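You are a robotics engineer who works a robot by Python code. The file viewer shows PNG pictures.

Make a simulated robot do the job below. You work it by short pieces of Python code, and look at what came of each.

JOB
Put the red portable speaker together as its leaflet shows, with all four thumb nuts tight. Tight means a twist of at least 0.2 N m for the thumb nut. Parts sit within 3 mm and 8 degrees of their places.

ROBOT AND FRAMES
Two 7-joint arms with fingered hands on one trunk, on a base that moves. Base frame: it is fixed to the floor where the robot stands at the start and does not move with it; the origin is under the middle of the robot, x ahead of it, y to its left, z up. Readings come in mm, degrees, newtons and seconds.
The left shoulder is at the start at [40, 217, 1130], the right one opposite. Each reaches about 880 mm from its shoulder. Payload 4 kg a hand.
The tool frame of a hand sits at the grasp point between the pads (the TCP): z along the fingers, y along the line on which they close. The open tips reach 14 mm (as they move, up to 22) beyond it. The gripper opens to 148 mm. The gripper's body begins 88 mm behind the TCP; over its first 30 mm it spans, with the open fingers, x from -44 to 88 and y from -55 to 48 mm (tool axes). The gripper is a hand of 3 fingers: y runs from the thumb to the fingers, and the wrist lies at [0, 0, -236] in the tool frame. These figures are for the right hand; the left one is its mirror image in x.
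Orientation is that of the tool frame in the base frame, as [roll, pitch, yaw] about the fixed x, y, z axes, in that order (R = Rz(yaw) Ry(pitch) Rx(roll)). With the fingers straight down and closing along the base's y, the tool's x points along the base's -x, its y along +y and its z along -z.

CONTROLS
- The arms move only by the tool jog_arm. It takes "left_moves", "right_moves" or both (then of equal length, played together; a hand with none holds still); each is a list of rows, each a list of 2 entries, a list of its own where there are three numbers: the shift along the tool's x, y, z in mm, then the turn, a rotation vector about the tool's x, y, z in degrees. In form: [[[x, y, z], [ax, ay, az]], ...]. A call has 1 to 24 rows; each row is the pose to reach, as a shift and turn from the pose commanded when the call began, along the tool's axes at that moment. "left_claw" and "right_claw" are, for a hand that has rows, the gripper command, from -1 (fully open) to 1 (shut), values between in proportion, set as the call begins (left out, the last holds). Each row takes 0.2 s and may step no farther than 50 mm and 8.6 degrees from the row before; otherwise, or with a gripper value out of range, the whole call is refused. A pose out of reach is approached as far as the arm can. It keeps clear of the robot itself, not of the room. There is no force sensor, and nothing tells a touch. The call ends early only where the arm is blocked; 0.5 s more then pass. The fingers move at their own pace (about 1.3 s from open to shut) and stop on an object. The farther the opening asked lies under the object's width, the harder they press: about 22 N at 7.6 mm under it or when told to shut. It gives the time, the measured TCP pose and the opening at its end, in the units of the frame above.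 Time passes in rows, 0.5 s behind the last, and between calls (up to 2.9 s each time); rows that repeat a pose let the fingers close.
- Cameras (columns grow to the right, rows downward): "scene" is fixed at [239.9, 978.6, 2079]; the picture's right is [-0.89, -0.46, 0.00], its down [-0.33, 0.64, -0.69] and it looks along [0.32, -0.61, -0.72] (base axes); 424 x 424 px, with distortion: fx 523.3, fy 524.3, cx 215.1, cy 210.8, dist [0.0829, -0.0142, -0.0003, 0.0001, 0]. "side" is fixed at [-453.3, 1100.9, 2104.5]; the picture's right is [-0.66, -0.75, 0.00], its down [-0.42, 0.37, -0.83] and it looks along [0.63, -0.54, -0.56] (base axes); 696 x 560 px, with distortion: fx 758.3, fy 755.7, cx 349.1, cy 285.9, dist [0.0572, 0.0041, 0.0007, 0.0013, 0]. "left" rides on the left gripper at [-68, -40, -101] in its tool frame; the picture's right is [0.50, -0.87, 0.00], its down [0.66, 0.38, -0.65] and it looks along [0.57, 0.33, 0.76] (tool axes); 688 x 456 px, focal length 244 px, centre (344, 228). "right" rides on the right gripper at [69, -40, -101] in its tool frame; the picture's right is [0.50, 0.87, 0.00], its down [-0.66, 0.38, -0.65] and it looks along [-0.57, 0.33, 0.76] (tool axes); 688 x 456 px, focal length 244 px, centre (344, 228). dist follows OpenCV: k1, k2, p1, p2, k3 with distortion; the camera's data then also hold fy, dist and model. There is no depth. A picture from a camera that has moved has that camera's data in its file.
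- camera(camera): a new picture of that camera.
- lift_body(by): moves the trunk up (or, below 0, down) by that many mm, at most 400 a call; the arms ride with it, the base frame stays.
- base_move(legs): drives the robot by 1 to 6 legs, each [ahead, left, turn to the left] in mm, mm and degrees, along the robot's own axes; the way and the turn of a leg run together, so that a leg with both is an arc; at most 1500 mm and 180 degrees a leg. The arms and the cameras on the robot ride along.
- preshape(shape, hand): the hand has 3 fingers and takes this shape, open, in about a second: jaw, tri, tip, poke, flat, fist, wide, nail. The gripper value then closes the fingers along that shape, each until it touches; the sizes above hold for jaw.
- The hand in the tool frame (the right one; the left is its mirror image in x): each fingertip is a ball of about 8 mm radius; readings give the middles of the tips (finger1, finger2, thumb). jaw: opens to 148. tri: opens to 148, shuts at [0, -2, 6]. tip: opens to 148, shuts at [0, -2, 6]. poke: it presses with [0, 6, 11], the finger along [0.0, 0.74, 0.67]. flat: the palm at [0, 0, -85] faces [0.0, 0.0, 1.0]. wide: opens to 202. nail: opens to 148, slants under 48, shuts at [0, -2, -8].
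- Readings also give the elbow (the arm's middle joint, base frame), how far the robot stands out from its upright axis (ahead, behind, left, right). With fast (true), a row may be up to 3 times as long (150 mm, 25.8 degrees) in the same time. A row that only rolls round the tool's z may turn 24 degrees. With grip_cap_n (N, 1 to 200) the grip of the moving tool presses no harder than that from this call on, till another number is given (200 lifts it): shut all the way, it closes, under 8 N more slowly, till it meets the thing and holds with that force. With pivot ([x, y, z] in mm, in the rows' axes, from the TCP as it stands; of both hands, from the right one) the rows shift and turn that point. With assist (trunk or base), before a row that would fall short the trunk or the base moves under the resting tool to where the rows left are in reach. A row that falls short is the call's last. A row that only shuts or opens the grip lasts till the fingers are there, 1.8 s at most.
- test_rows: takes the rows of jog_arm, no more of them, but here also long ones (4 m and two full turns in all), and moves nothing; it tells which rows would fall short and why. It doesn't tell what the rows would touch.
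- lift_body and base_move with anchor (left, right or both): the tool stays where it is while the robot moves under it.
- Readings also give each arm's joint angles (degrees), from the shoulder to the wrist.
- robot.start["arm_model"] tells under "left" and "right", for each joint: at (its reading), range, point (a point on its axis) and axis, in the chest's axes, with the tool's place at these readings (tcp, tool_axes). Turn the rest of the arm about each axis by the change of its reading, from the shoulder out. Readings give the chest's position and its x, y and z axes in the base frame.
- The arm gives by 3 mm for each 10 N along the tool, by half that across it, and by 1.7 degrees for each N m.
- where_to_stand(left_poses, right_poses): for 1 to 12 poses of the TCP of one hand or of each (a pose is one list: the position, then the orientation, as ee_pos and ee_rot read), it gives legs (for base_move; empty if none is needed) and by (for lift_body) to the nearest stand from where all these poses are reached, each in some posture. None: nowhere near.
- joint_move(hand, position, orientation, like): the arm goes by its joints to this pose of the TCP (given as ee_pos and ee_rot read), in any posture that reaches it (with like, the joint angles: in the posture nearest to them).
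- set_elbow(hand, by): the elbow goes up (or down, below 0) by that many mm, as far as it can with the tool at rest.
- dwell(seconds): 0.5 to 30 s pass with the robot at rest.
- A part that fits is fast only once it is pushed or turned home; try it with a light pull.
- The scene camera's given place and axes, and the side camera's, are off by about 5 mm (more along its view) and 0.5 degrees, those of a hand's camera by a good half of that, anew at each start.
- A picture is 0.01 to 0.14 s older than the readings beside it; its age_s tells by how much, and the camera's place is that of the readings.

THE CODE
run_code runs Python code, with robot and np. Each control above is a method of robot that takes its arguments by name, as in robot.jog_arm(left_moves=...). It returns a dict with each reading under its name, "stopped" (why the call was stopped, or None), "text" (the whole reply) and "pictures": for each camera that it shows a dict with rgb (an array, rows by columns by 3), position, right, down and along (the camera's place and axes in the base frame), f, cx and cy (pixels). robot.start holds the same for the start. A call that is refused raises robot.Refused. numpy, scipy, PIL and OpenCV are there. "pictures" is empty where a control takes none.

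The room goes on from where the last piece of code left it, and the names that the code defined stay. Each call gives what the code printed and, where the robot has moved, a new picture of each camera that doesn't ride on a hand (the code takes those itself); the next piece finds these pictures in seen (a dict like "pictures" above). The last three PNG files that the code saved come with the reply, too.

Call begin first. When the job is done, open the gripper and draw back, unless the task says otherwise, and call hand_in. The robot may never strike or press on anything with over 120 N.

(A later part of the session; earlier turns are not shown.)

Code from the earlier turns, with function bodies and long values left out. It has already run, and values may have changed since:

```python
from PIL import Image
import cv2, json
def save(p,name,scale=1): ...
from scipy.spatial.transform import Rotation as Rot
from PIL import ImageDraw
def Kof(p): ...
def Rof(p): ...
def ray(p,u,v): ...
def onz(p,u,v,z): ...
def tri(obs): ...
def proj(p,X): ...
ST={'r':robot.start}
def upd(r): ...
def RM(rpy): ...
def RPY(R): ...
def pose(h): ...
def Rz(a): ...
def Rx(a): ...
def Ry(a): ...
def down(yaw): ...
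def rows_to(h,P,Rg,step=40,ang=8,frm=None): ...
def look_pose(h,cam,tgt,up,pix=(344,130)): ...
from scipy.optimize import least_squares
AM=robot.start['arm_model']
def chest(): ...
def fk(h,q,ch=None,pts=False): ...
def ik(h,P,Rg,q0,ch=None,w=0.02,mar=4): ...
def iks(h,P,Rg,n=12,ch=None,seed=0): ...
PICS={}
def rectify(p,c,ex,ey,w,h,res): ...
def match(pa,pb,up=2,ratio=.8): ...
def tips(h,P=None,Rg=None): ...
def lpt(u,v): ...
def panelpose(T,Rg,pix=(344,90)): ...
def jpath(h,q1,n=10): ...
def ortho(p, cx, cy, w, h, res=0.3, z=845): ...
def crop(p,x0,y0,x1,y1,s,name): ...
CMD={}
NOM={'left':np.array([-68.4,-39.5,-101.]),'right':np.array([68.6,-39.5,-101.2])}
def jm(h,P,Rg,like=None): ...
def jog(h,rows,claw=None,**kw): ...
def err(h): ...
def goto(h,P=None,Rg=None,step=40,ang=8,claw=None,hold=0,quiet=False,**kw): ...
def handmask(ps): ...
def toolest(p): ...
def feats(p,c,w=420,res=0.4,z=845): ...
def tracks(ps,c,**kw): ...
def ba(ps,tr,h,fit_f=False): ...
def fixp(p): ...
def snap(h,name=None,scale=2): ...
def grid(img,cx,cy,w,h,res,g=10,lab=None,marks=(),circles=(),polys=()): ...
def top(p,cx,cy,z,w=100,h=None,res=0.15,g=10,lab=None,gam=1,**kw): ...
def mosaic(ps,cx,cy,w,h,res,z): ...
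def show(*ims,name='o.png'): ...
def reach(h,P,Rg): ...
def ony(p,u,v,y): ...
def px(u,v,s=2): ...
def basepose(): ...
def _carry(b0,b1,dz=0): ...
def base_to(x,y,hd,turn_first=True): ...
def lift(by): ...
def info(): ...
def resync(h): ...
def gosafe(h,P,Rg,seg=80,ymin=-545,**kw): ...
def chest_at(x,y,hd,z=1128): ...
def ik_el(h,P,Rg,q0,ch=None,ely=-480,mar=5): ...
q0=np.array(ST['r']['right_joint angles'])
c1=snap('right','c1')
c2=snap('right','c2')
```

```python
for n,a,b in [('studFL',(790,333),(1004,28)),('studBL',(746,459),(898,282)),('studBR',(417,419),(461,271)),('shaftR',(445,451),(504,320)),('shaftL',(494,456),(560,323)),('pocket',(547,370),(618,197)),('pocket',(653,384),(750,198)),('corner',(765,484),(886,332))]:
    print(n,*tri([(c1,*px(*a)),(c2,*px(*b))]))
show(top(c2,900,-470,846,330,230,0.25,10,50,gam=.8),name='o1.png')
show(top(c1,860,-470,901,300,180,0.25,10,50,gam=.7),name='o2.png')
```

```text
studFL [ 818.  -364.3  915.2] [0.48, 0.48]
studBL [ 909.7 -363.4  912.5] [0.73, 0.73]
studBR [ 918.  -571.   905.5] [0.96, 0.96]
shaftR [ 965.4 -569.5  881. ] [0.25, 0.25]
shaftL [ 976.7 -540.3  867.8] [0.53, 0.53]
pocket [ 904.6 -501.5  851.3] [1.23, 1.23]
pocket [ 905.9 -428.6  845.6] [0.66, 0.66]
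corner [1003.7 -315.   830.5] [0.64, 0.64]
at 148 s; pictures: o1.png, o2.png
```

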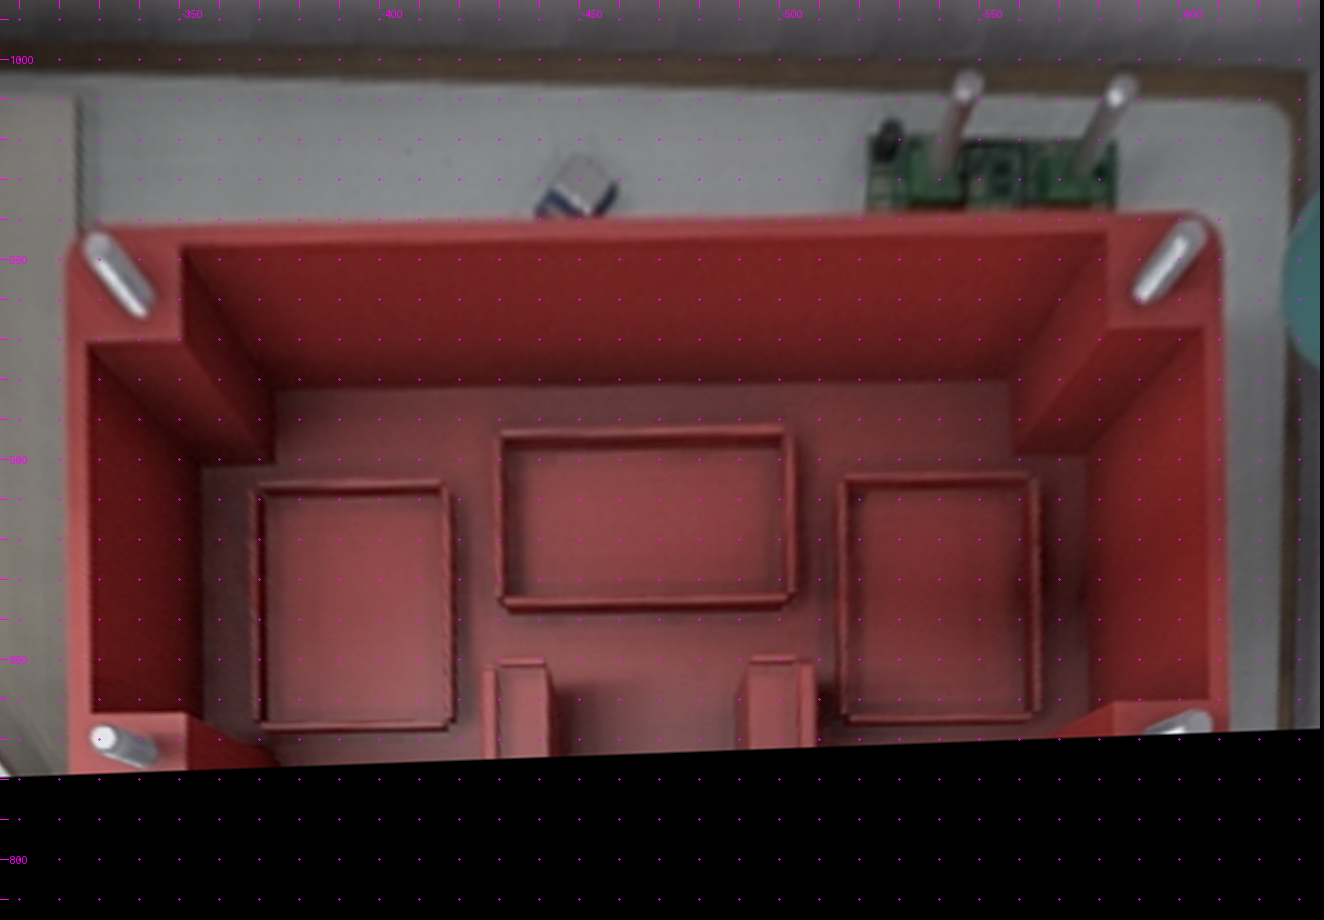

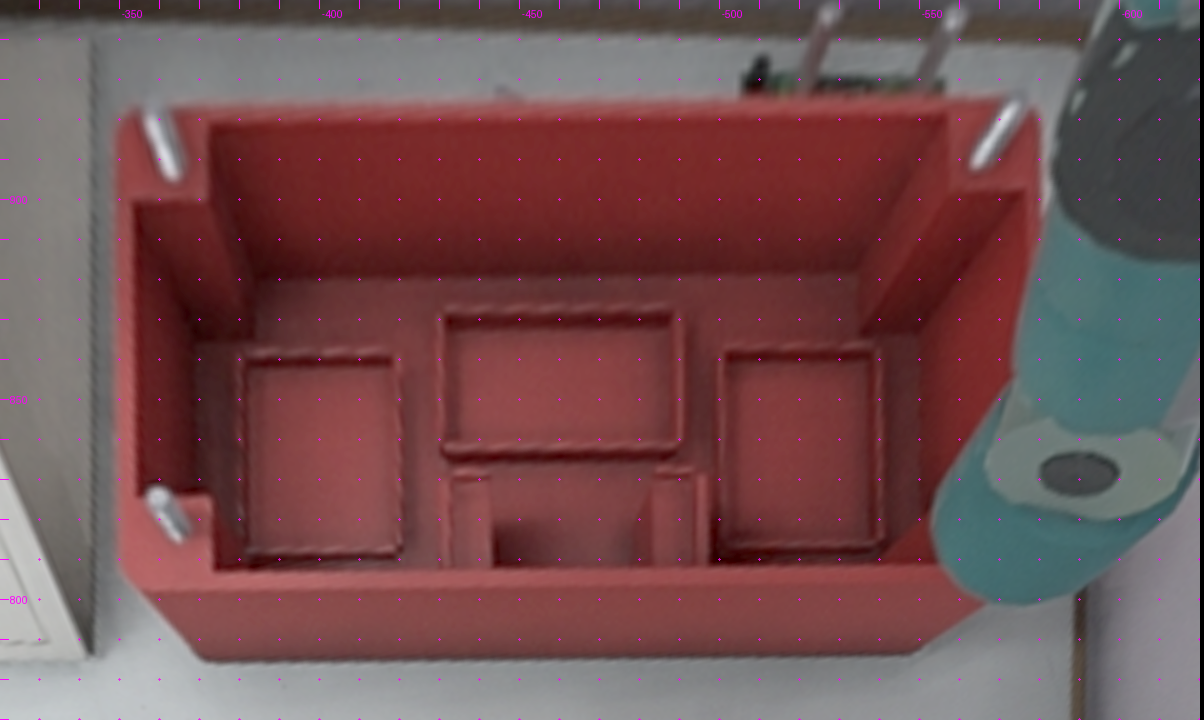

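```python
gosafe('right',[760,-380,1050],down(-10))
def grip(h,c,n=1,**kw):
    return jog(h,[[[0,0,0],[0,0,0]]]*n,c,**kw)
def shape(h,s):
    return upd(robot.preshape(shape=s,hand=h))
def fingerview(p,k=0):
    P,Rt=p['T'];sx=-1 if p['h']=='left' else 1
    e=np.array([sx*.866,.5,0]) if k==0 else np.array([0,-1.,0])
    im=rectify(p,P+Rt@(e*50+[0,0,-35]),Rt@e,Rt[:,2],130,130,0.4)
    im=Image.fromarray(im);d=ImageDraw.Draw(im)
    for r_ in range(0,120,10):
        for z in range(-100,30,10): d.point(((r_+15)/.4,(z+100)/.4),fill=(255,0,255))
    d.line([15/.4,0,15/.4,325],fill=(255,255,0));d.line([0,250,325,250],fill=(255,255,0))
    d.text((3,3),'%s %.0f'%(ST['r'][p['h']+'_shape'],p['open']),fill=(255,255,255))
    return np.array(im)
FV={};TAB={}
for s in ('jaw','tip','tri','nail'):
    shape('left',s);row=[]
    for c in (-1,-.5,0,.3,.5,.7,.85,1):
        r=grip('left',c,2);print(s,c,r['left_opening'],r['left_fingertips']);TAB[s,c]=r['left_opening']
        if c in(-.5,0,.3,.7,1): row.append(fingerview(snap('left'),1))
    FV[s]=np.hstack(row)
Image.fromarray(np.vstack([FV[s] for s in FV])).save('o.png')
```

```text
jaw -1 147.8 [[-72.0, 40.6, 6.2], [71.3, 40.4, 6.4], [0.5, -82.4, 5.9]]
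jaw -0.5 108.0 [[-55.4, 31.8, 6.2], [53.8, 31.9, 5.5], [0.0, -65.0, 6.7]]
jaw 0 72.8 [[-37.9, 21.6, 5.6], [37.9, 21.6, 6.7], [0.2, -45.0, 6.1]]
jaw 0.3 52.0 [[-28.4, 15.9, 5.1], [29.2, 16.4, 6.1], [0.0, -33.6, 5.8]]
jaw 0.5 36.2 [[-22.1, 12.8, 6.6], [22.7, 12.7, 5.7], [0.2, -26.2, 6.4]]
jaw 0.7 21.4 [[-16.1, 9.3, 5.5], [15.3, 9.1, 6.3], [0.3, -18.2, 5.9]]
jaw 0.85 11.3 [[-9.1, 4.4, 4.9], [9.1, 5.1, 4.9], [0.3, -12.5, 5.1]]
jaw 1 0.0 [[-5.2, 3.0, 5.6], [4.3, 4.1, 4.9], [-0.1, -5.1, 5.4]]
tip -1 147.1 [[-69.2, 40.3, 5.8], [71.4, 41.2, 5.6], [0.4, -82.0, 6.7]]
tip -0.5 107.8 [[-54.9, 30.9, 6.7], [54.9, 32.7, 6.5], [-0.2, -63.2, 5.9]]
tip 0 73.3 [[-39.3, 21.9, 5.8], [38.2, 21.4, 6.0], [-0.5, -44.7, 6.3]]
tip 0.3 51.7 [[-27.9, 16.1, 5.6], [28.6, 17.4, 6.4], [-0.3, -34.7, 6.0]]
tip 0.5 36.8 [[-23.4, 12.5, 5.6], [23.6, 12.6, 6.4], [0.0, -26.6, 5.9]]
tip 0.7 21.7 [[-15.9, 8.9, 5.0], [15.5, 9.4, 5.6], [-0.1, -17.5, 6.0]]
tip 0.85 11.9 [[-9.8, 6.6, 5.0], [9.4, 5.5, 4.9], [0.1, -12.0, 5.4]]
tip 1 0.2 [[-5.1, 2.7, 5.4], [5.2, 3.1, 5.1], [0.3, -6.0, 6.3]]
tri -1 148.0 [[-70.6, 41.3, 5.1], [71.5, 41.4, 5.9], [0.2, -82.9, 5.8]]
tri -0.5 108.8 [[-55.2, 31.1, 5.6], [55.2, 32.0, 5.9], [0.2, -61.9, 5.8]]
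tri 0 72.9 [[-38.3, 22.4, 6.3], [38.1, 22.9, 5.9], [0.3, -44.3, 5.6]]
tri 0.3 52.1 [[-28.4, 17.1, 6.3], [28.9, 16.3, 6.6], [0.4, -34.4, 6.2]]
tri 0.5 37.3 [[-22.3, 11.4, 4.7], [21.2, 12.1, 4.5], [0.1, -26.9, 5.0]]
tri 0.7 22.0 [[-16.4, 9.2, 5.1], [14.6, 8.6, 6.0], [0.2, -18.2, 5.6]]
tri 0.85 11.4 [[-11.8, 6.5, 5.8], [10.7, 7.5, 5.5], [0.3, -12.9, 6.4]]
tri 1 0.0 [[-5.1, 3.9, 5.6], [5.4, 3.8, 5.6], [-0.5, -4.7, 5.7]]
nail -1 147.9 [[-71.3, 41.0, 5.4], [70.7, 41.1, 6.3], [-0.1, -82.7, 6.2]]
nail -0.5 107.0 [[-52.4, 31.0, 5.6], [52.8, 29.9, 6.2], [0.3, -63.1, 6.2]]
nail 0 72.5 [[-38.5, 22.1, 6.2], [40.1, 21.8, 5.9], [0.1, -44.6, 6.3]]
nail 0.3 51.5 [[-28.6, 16.3, -5.5], [27.7, 17.4, -6.3], [0.0, -33.5, -5.1]]
nail 0.5 37.9 [[-23.0, 13.0, -7.4], [23.7, 12.7, -8.4], [0.1, -27.8, -7.8]]
nail 0.7 21.2 [[-16.0, 8.8, -8.4], [15.6, 9.3, -7.3], [-0.5, -19.5, -7.8]]
nail 0.85 11.4 [[-8.3, 6.3, -9.9], [10.2, 5.9, -10.0], [1.2, -12.9, -9.2]]
nail 1 0.2 [[-4.9, 4.1, -8.2], [5.7, 3.0, -7.8], [0.2, -6.7, -9.3]]
at 193 s; pictures: scene, side, o.png
```

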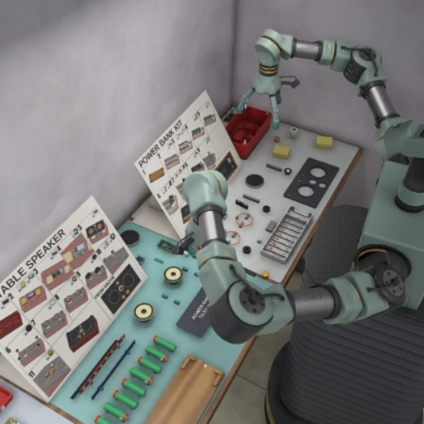

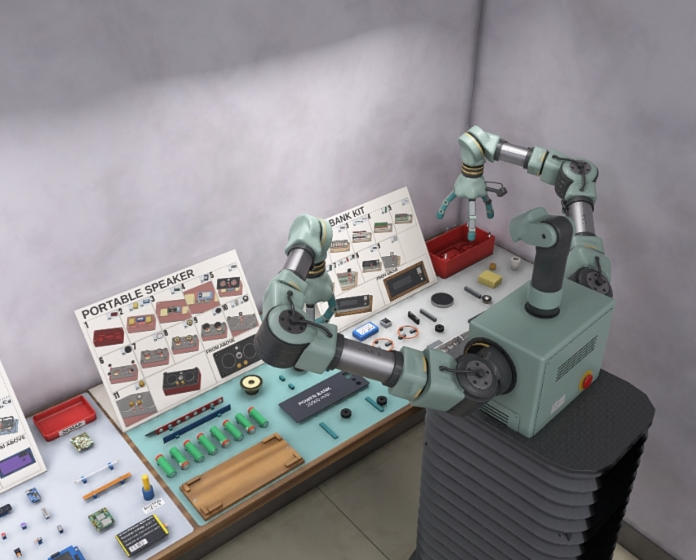

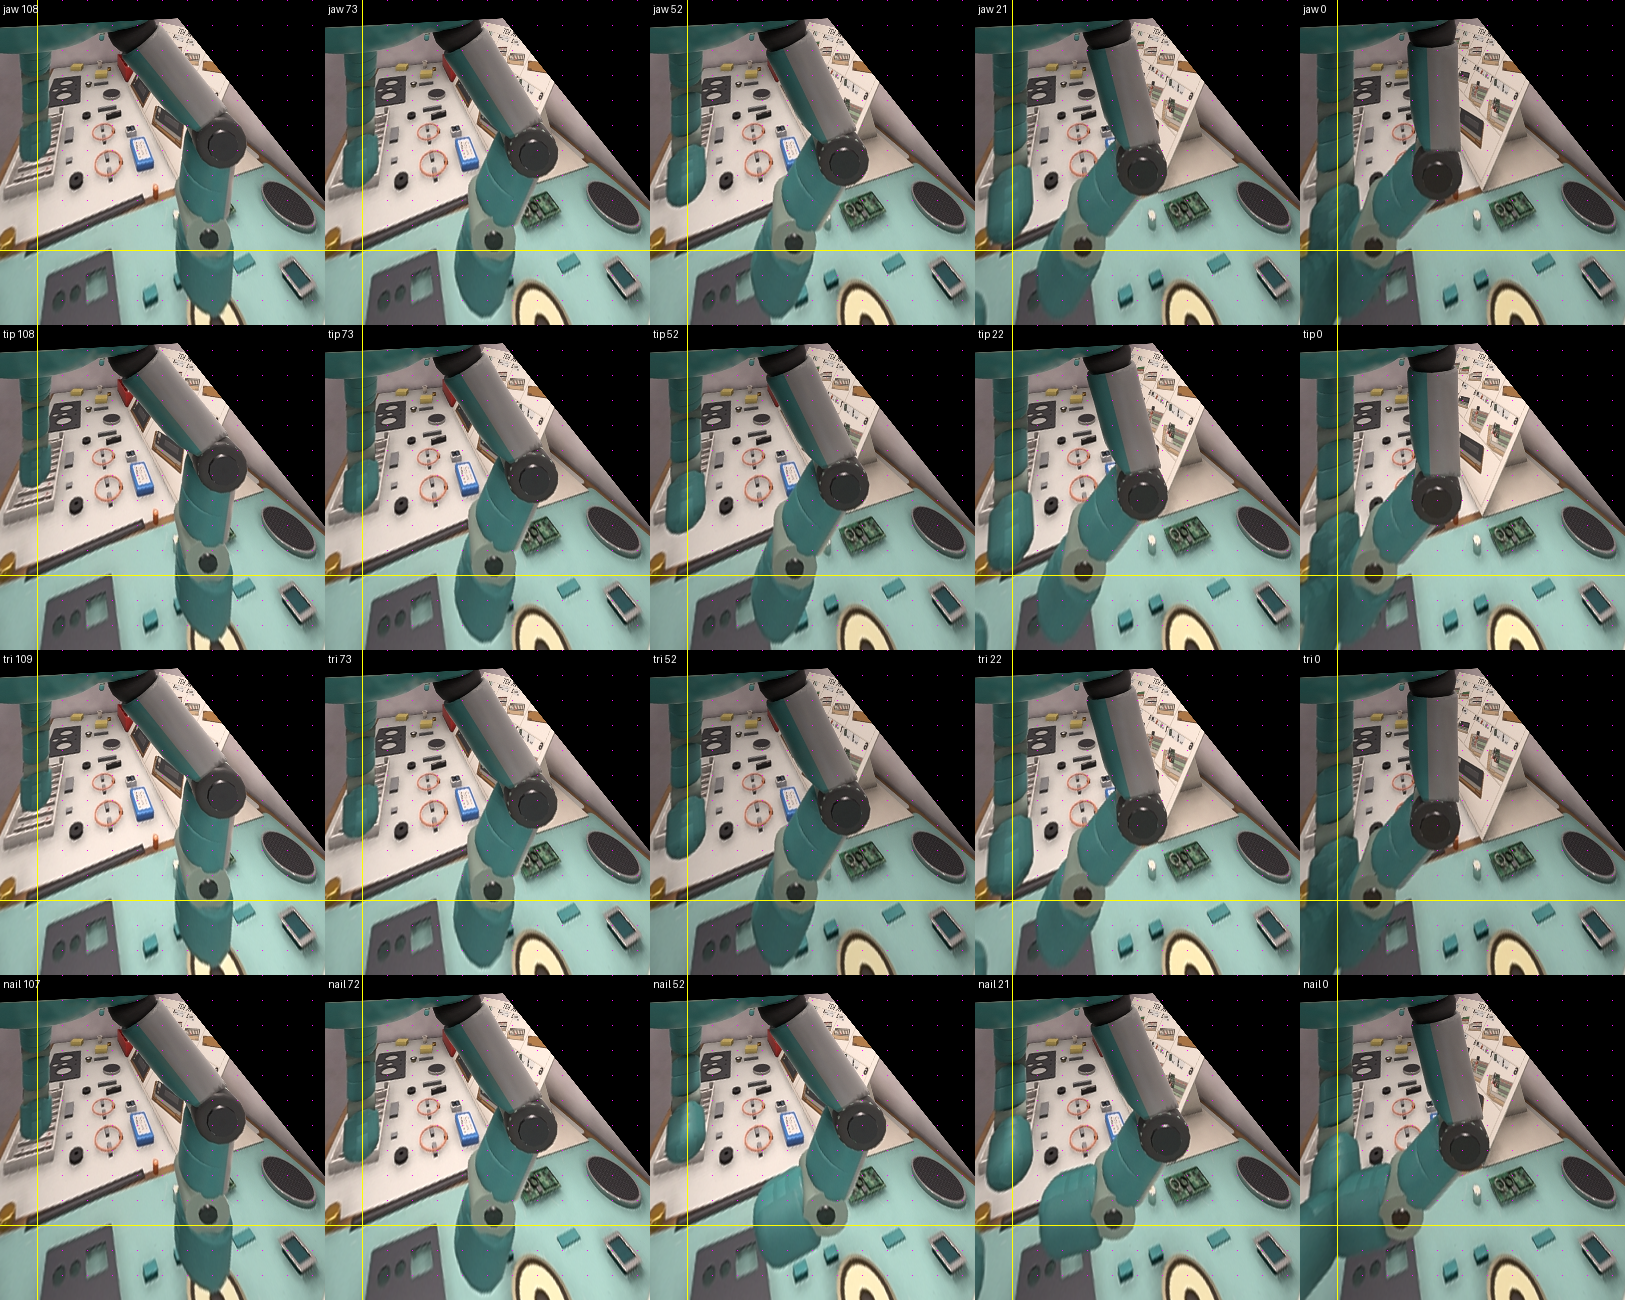

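```python
shape('left','jaw')
_base_to=base_to
def base_to(x,y,hd,turn_first=True):
    b0=basepose()
    for st in ([(b0[0],b0[1],hd),(x,y,hd)] if turn_first else [(x,y,b0[2]),(x,y,hd)]):
        Rr=Rz(st[2]-b0[2]);T=lambda P:Rr@(np.array(P)-[b0[0],b0[1],0])+[st[0],st[1],0]
        a=np.radians(abs(st[2]));front=st[0]+160*np.cos(a)+95*np.sin(a)+50
        edge=452+max(0,min(st[1]+600,1000))*0.03
        bad=[]
        if front>edge-12: bad.append(('column',front))
        if T(ST['r']['right_elbow'])[1]<-540: bad.append(('elbow',T(ST['r']['right_elbow'])))
        for h in CMD:
            t=np.array([T(q) for q in list(tips(h))+[pose(h)[0]+pose(h)[1]@NOM[h]*1.2]])
            if t[:,1].min()<-600 or t[:,0].max()>985: bad.append((h,t))
            for q in t:
                if q[2]<1130 and q[1]>-345 and q[0]>800+(q[2]-841)*.55-25: bad.append((h,'leaflet',q))
        if bad: print('NOT MOVING',st,bad);return None
    r=_base_to(x,y,hd,turn_first)
    for h in CMD: resync(h)
    return r
gosafe('right',[760,-250,1020],down(0))
base_to(40,30,-5,turn_first=False);info()
gosafe('right',[560,-340,960],down(-30));d1=snap('right','d1');info()
gosafe('right',[600,-470,980],down(-60));d2=snap('right','d2');info()
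```

```text
base [43.9 28.7 -5.4] out [612.0, 276.0, 542.0, 533.0] err [-4.   2.9 -1. ] [-2.   4.1 -0.9]
left [496.4, 238.9, 1079.6] [179.7, -0.1, -85.3] q [122.5, 48.8, -99.4, 107.9, -106.5, 121.1, 27.4] el [350.2, 474.9, 1266.3] open 147.6
right [541.2, -313.2, 1017.5] [180.0, 0.0, 169.9] q [114.3, 45.6, -105.3, 89.0, -110.5, 113.2, 99.5] el [295.7, -453.7, 1234.7] open 148.0
[43.9, 28.7, -5.4] [612.0, 276.0, 542.0, 532.0] [49.1, 26.5, 1128.0]
left [496.5, 238.6, 1079.6] [179.7, -0.1, -85.3] q [122.5, 48.9, -99.4, 107.9, -106.5, 121.1, 27.4] el [350.2, 474.9, 1266.3] open 147.6
right [559.7, -340.9, 959.8] [-179.7, 0.0, 150.0] q [106.3, 46.8, -104.0, 85.2, -113.7, 108.2, 117.1] el [306.2, -457.1, 1198.2] open 148.0
[43.9, 28.7, -5.4] [638.0, 276.0, 542.0, 537.0] [49.2, 26.8, 1127.6]
left [496.3, 238.5, 1079.7] [179.7, -0.1, -85.3] q [122.5, 48.9, -99.4, 108.0, -106.5, 121.1, 27.5] el [346.2, 474.9, 1265.2] open 147.6
right [598.9, -469.7, 980.2] [180.0, 0.0, 120.0] q [106.2, 44.1, -107.1, 52.2, -114.5, 112.9, 114.6] el [317.7, -447.5, 1198.6] open 148.0
[43.9, 28.6, -5.4] [684.0, 276.0, 542.0, 524.0] [49.2, 26.7, 1127.6]
at 205 s; pictures: scene, side, d1.png, d2.png
```

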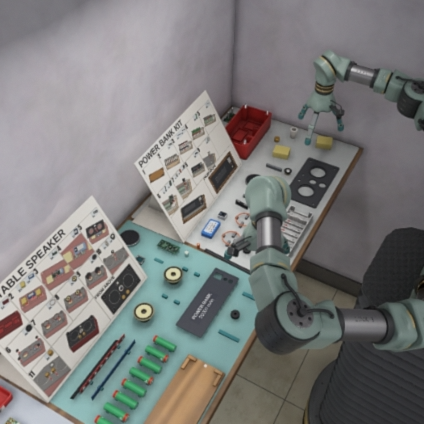

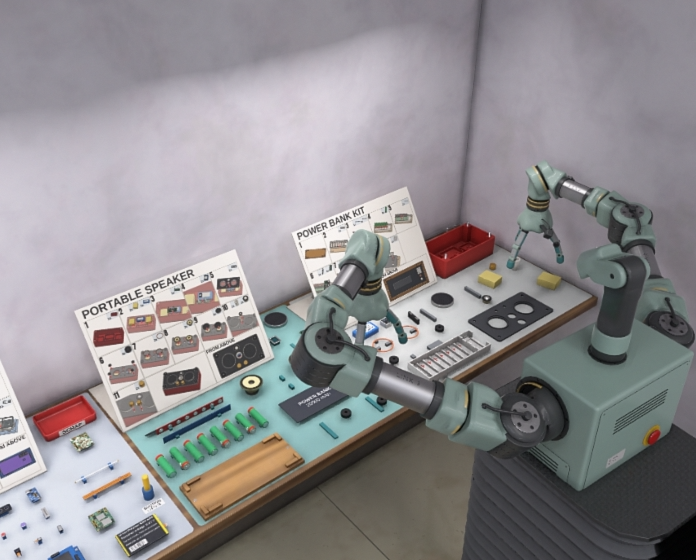

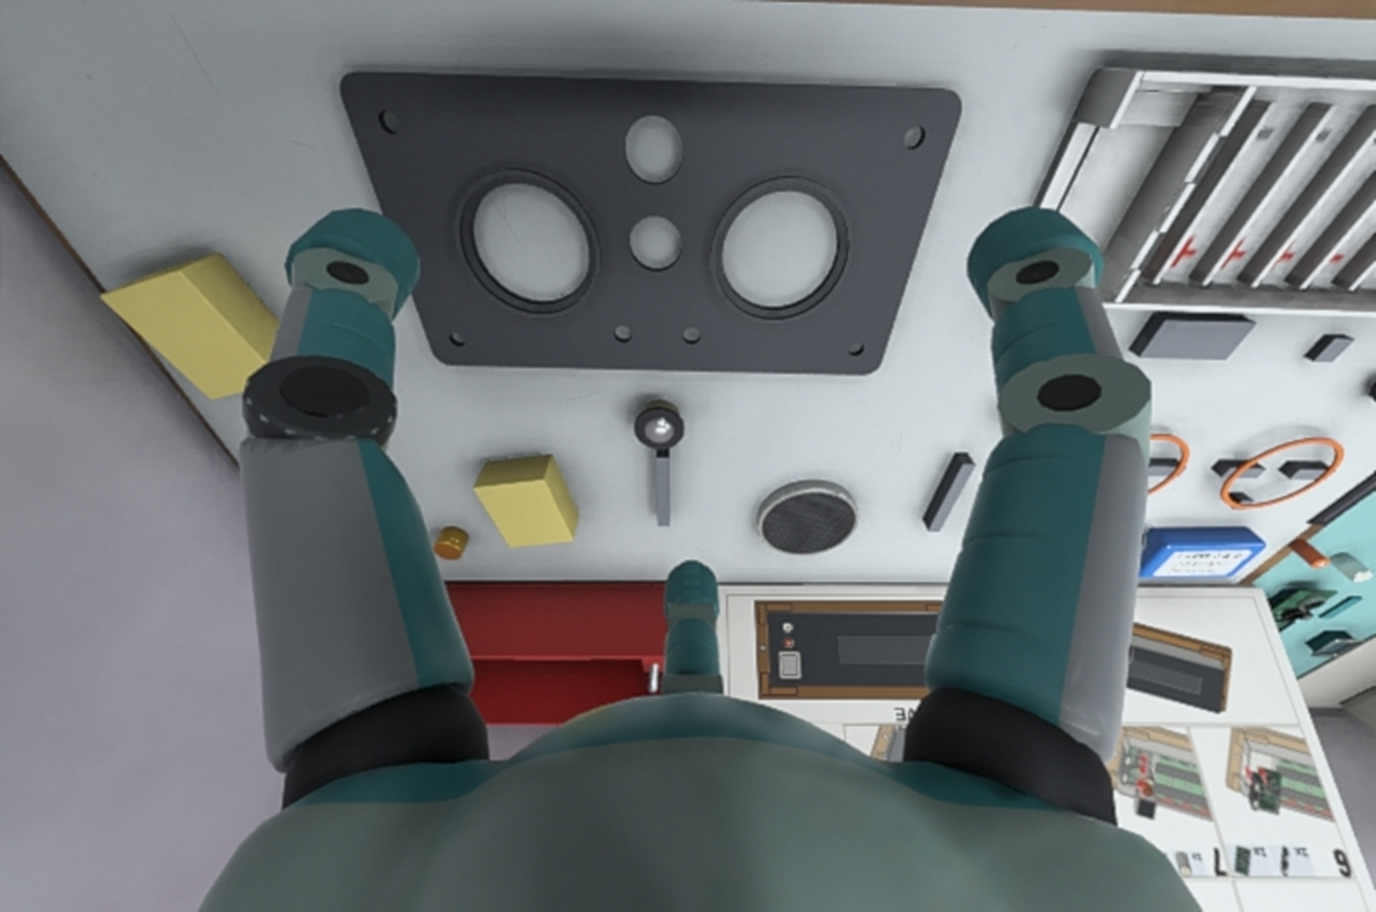

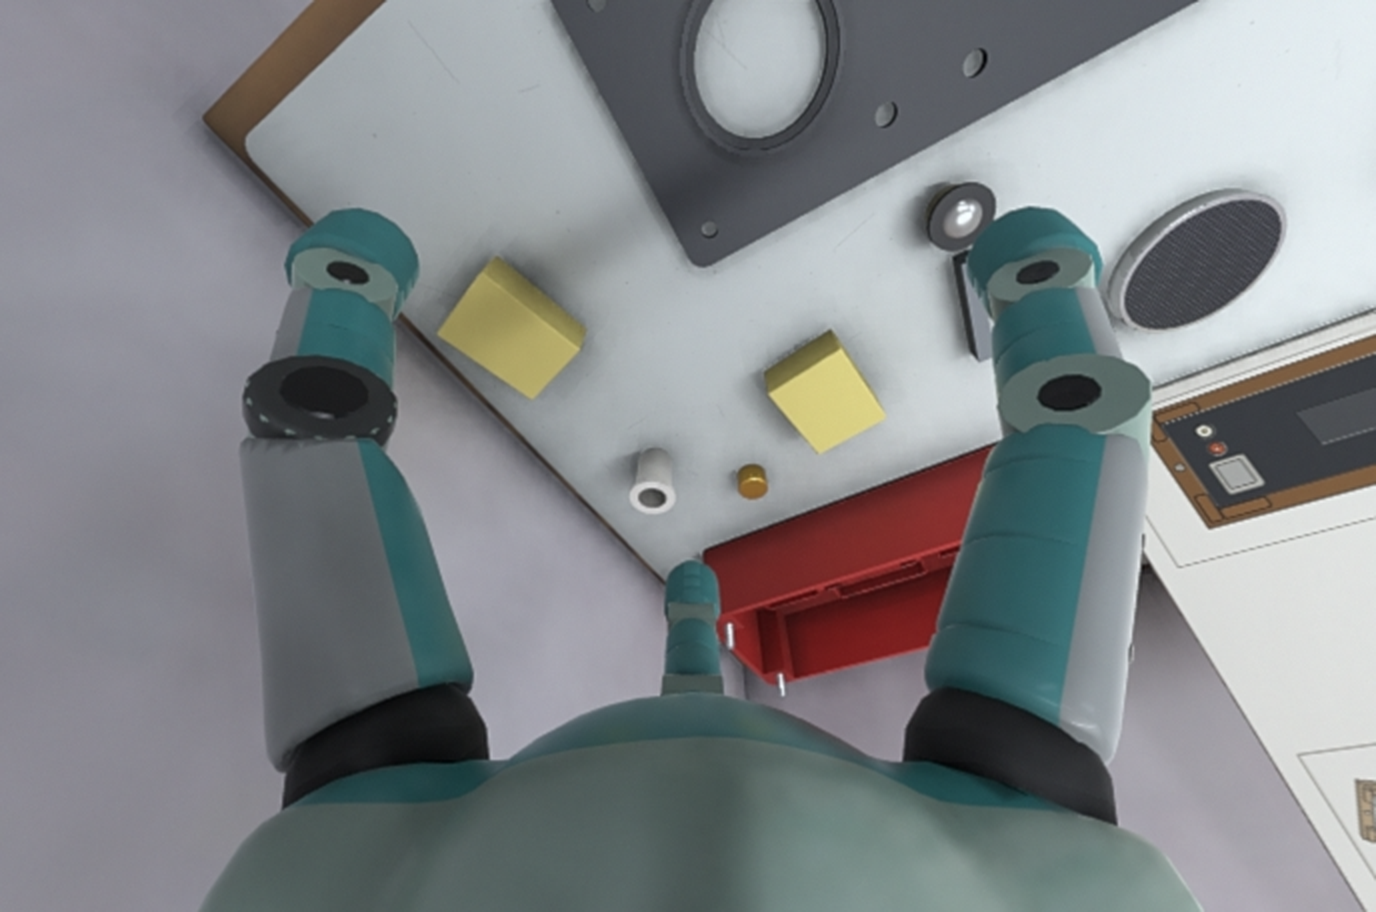

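```python
from scipy.ndimage import map_coordinates,gaussian_filter
def hand_spheres(h,rs,nail=False):
    # rs: tip radii (finger1,finger2,thumb); returns Nx4 in tool frame
    sx=-1 if h=='left' else 1;out=[]
    if np.isscalar(rs): rs=[rs]*3
    for e,r in zip([(sx*.866,.5),(-sx*.866,.5),(0,-1)],rs):
        T=[6,19,34,45,62,82,109]
        d=(np.interp(r,T,[17.6,29.7,42,50.6,65,81,100]),np.interp(r,T,[-14.7,-15,-15.5,-16.3,-17,-17,-30]))
        k=(np.interp(r,T,[39.8,50.6,59.3,64.2,69,73,80]),np.interp(r,T,[-39,-41,-44.5,-46.5,-49.7,-51,-60]))
        t=(r,6)
        if nail and r<36: t=(r,-8);d=(r+22,-15);k=(k[0]+6,k[1]-4)
        pts=[t,d,k,(36,-88)]
        for a,b,ra,rb in zip(pts[:-1],pts[1:],(8,9,9.5),(9,9.5,10)):
            for s in np.linspace(0,1,6):
                rr=a[0]+(b[0]-a[0])*s;out.append([e[0]*rr,e[1]*rr,a[1]+(b[1]-a[1])*s,ra+(rb-ra)*s])
    return np.array(out)
def body_spheres(h):
    sx=-1 if h=='left' else 1;out=[]
    for a in np.radians(np.arange(0,360,20)):
        for z in(-95,-115): out.append([40*np.cos(a),40*np.sin(a),z,12])
    out+=[[0,0,-150,40],[0,0,-190,45],[0,0,-236,62],[sx*72,-42,-108,22],[sx*60,-35,-135,18]]
    return np.array(out)
def world_spheres(h,P,Rg,rs,nail=False):
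    s=np.vstack([hand_spheres(h,rs,nail),body_spheres(h)]);return np.c_[s[:,:3]@Rg.T+P,s[:,3]]
def wallclear(h,P,Rg,rs,nail=False):
    s=world_spheres(h,np.array(P,float),Rg,rs,nail)
    return dict(right=round((s[:,1]-s[:,3]+624).min(),1),back=round((999-s[:,0]-s[:,3]).min(),1),table=round((s[:,2]-s[:,3]-841).min(),1))
def mask(p,grow=2.):
    if 'mask' in p: return p['mask']
    m=np.zeros((456,688),np.uint8)
    if 'T' in p and 'tips' in p:
        P,Rt=p['T'];rs=np.linalg.norm(p['tips'][:,:2],axis=1);s=hand_spheres(p['h'],rs,p['tips'][:,2].mean()<0)
        dirs=Rot.random(60,random_state=0).apply([0,0,1])
        for i in range(len(s)-1):
            if i%6==5: continue
            Q=np.vstack([s[j,:3]+dirs*(s[j,3]+grow) for j in(i,i+1)])@Rt.T+P
            uv=proj(p,Q)
            if (uv>-5000).all(): cv2.fillConvexPoly(m,cv2.convexHull(uv.astype(np.int32)),1)
        m[345:]=1
    p['mask']=m;return m
def circle(c,r,n=72,Rm=None,a0=0,a1=360):
    a=np.radians(np.linspace(a0,a1,n+1));Q=np.c_[np.cos(a),np.sin(a),0*a]*r
    return np.array(c)+(Q if Rm is None else Q@Rm.T)
def seg(a,b,n=14,m=.1):
    s=np.linspace(m,1-m,n+1)[:,None];return np.array(a)*(1-s)+np.array(b)*s
def rect(c,yaw,lx,ly,n=14,m=.1,Rm=None):
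    Rm=Rz(yaw) if Rm is None else Rm
    K=[np.array(c)+Rm@np.array([sx*lx/2,sy*ly/2,0]) for sx,sy in((1,1),(-1,1),(-1,-1),(1,-1))]
    return [seg(K[i],K[(i+1)%4],n,m) for i in range(4)]
def fit(model,x0,views,search=(6,3,2),sig=None,thr=3,pol=0,vis=None,verbose=True,usemask=True):
    # model(x)->list of polylines ; pol: +1 brighter to the right-hand (outer) side, -1 darker, 0 any (scalar or per curve)
    x0=np.array(x0,float);x=x0.copy();sig=np.full(len(x),1e3) if sig is None else np.array(sig,float)
    def mids(x):
        cs=model(x);return np.vstack([(c[1:]+c[:-1])/2 for c in cs]),np.vstack([c[1:]-c[:-1] for c in cs]),np.concatenate([[i]*(len(c)-1) for i,c in enumerate(cs)])
    for W in search:
        M,Tn,ci=mids(x);obs=[];pl=np.array(pol)[ci] if not np.isscalar(pol) else np.full(len(ci),pol)
        for p in views:
            if 'f32' not in p: p['f32']=gaussian_filter(p['rgb'].astype(np.float32),(.5,.5,0))
            uv=proj(p,M);t=proj(p,M+Tn*.01)-uv;t/=np.linalg.norm(t,axis=1,keepdims=True)+1e-12;nn=np.c_[-t[:,1],t[:,0]]
            H,Wd=p['rgb'].shape[:2];ok=(uv[:,0]>W+1)&(uv[:,0]<Wd-W-2)&(uv[:,1]>W+1)&(uv[:,1]<H-W-2)
            if usemask and 'T' in p: ok[ok]&=mask(p)[uv[ok,1].astype(int),uv[ok,0].astype(int)]==0
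            if vis is not None: ok&=vis(p,M,ci,x)
            s=np.arange(-W-.5,W+.51,.25);pr=0
            for dt in(-.7,0,.7):
                Q=uv[:,None]+nn[:,None]*s[None,:,None]+t[:,None]*dt
                pr=pr+np.stack([map_coordinates(p['f32'][...,c],[Q[...,1],Q[...,0]],order=1,mode='nearest') for c in range(3)],-1)/3
            G=pr[:,4:]-pr[:,:-4];g=np.linalg.norm(G,axis=-1)/1.732;ss=s[2:-2]
            g=np.where((pl[:,None]==0)|(G.sum(-1)*pl[:,None]>0),g,0)
            k=np.argmax(g*(1-.3*(ss/W)**2),1);ar=np.arange(len(k));gm=g[ar,k]
            ok&=(k>0)&(k<len(ss)-1)&(gm>thr)
            w=np.clip(g-gm[:,None]*.6,0,None)*(np.abs(ss[None]-ss[k][:,None])<=1.26)+1e-9
            off=(w*ss).sum(1)/w.sum(1)
            obs.append((p,ok,(uv+nn*off[:,None])[ok],nn[ok]))
        def f(x):
            M=mids(x)[0];r=np.concatenate([((proj(p,M[ok])-e)*nn).sum(1) for p,ok,e,nn in obs])/.3
            return np.r_[r/np.sqrt(np.sqrt(1+(r/1.5)**2)) if W>2.5 else np.sign(r)*1.5*np.sqrt(np.log1p((r/1.5)**2)),(x-x0)/sig*3]
        so=least_squares(f,x,x_scale=np.minimum(sig,1));x=so.x
    r=np.abs(so.fun[:-len(x)])*.3
    if verbose: print('fit',np.round(x,2).tolist(),'n',[int(o[1].sum()) for o in obs],'med %.2f in %.0f%%'%(np.median(r),100*(r<.6).mean()))
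    return x
def over(p,curves,pad=12,size=600,gam=1,box=None):
    uv=[proj(p,c) for c in curves];A=np.vstack(uv)
    if box is None:
        c=(A.min(0)+A.max(0))/2;hw=(A.max(0)-A.min(0))/2+pad
    else: c=np.array(box[:2],float);hw=np.array([box[2],box[-1]],float)
    s=size/(2*hw.max());o=c-hw
    Mx=np.array([[s,0,-o[0]*s],[0,s,-o[1]*s]]);im=cv2.warpAffine(p['rgb'],Mx,(int(2*hw[0]*s),int(2*hw[1]*s)),flags=cv2.INTER_CUBIC)
    if gam!=1: im=(255*(im/255.)**gam).astype(np.uint8)
    for u in uv:
        for q in (u-o)*s:
            if np.abs(q).max()<5000: cv2.circle(im,(int(q[0]*16),int(q[1]*16)),16,(0,255,0),-1,cv2.LINE_AA,4)
    return im
t2=PICS['t2']
# foams
fm=lambda x:rect(x[:3],x[3],x[4],x[5])
for nm,cs in (('F1',[(765,378),(836,337),(886,414),(820,452)]),('F2',[(438,333),(490,270),(584,333),(532,399)])):
    print(nm,[onz(d2,*px(*c),866) for c in cs])
show(top(d1,552,-357,845,260,150,0.2,10,50,gam=.7),name='o1.png')
show(top(d2,670,-520,866,220,260,0.25,10,50),top(t2,670,-520,866,220,260,0.25,10,50),name='o2.png')
```

```text
F1 [array([ 669.1, -464.8,  866. ]), array([ 665. , -424.7,  866. ]), array([ 724.2, -415.9,  866. ]), array([ 732.5, -457.4,  866. ])]
F2 [array([ 565. , -593.9,  866. ]), array([ 555.2, -549. ,  866. ]), array([ 601. , -531.5,  866. ]), array([ 618. , -580.4,  866. ])]
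at 205 s; pictures: o1.png, o2.png
```

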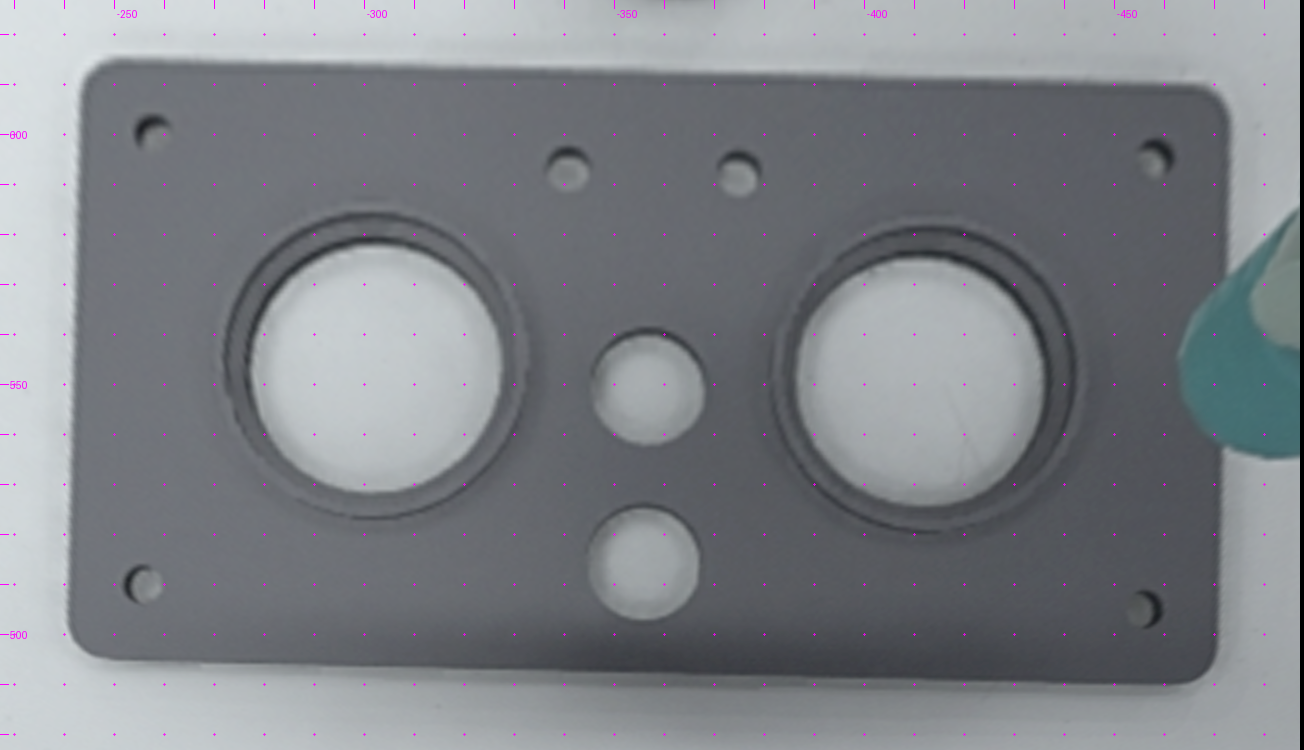

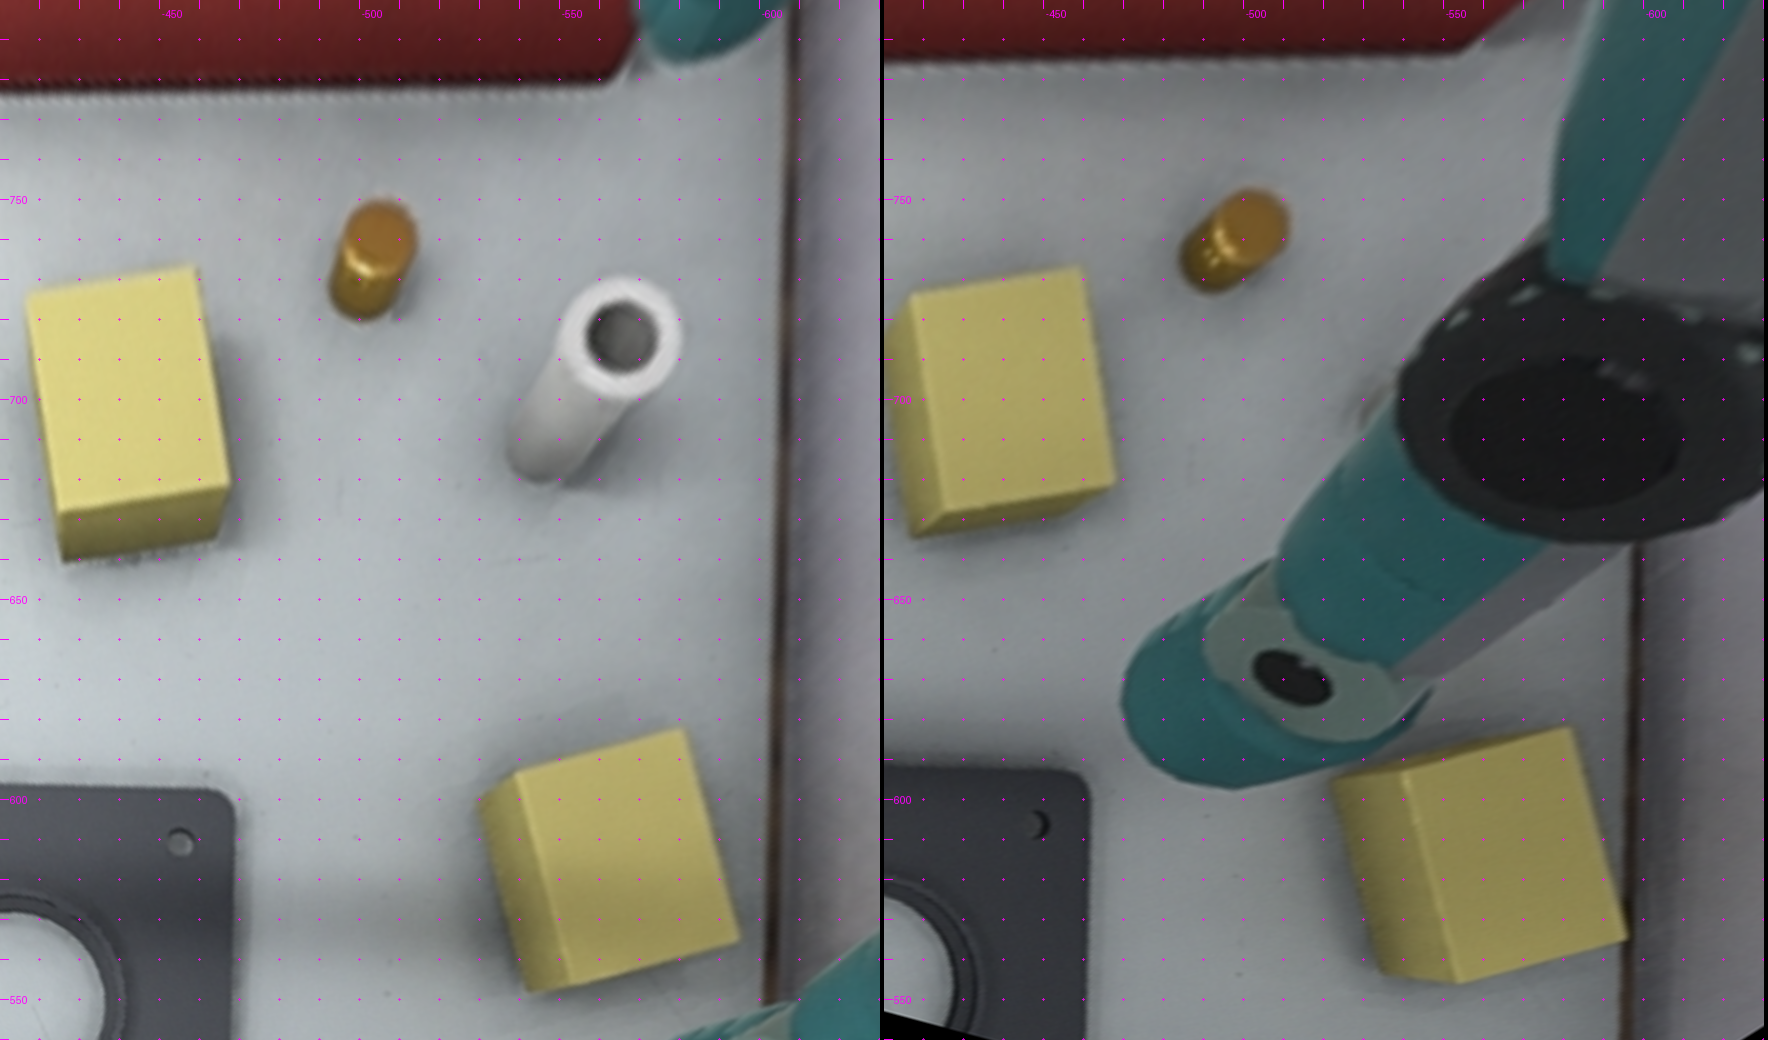

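```python
gosafe('right',[620,-450,950],down(-100));d3=snap('right')
gosafe('right',[600,-400,930],down(-10));d4=snap('right')
gosafe('right',[600,-380,930],down(90));d5=snap('right')
F1=fit(fm,[703,-441,865,10,54,42],[d1,d2,d3,d4,t2],search=(3,2,2))
F2=fit(fm,[586,-566,865,15,54,42],[d1,d2,d3,t2],search=(3,2,2))
cm=lambda x:[circle(x[:3],x[3])]
K1=fit(cm,[745,-507,859,9],[d1,d2,d3,t2],search=(3,2,2))
PO=fit(lambda x:[circle(x[:3],x[3]),circle(x[:3],x[4])],[706,-559,877,14,8.5],[d2,d3],search=(3,2,2))
def pm(x):
    Rm=Rz(x[3]);c=np.array(x[:3])
    return rect(c,x[3],x[4],x[5],20)
PN=fit(pm,[552.5,-356.7,845,-1.3,120,230],[d1,d2,d3,d4,d5],search=(3,2,2))
show(over(d3,fm(F1)),over(d3,fm(F2)),over(d3,cm(K1)+[circle(PO[:3],PO[3]),circle(PO[:3],PO[4])]),name='o1.png')
save(d5,'o2.png',2)
```

```text
fit [702.51, -441.88, 866.05, 9.18, 55.27, 43.28] n [56, 56, 56, 56, 56] med 0.14 in 92%
fit [585.99, -567.43, 865.52, 14.95, 55.38, 44.12] n [29, 56, 56, 56] med 0.13 in 99%
fit [748.07, -507.98, 857.56, 9.91] n [56, 72, 72, 72] med 0.11 in 92%
fit [703.73, -556.89, 879.96, 13.98, 8.43] n [144, 143] med 0.07 in 98%
fit [552.11, -356.86, 846.0, -1.28, 119.97, 229.4] n [72, 39, 34, 48, 77] med 0.16 in 96%
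at 212 s; pictures: scene, side, o1.png, o2.png
```

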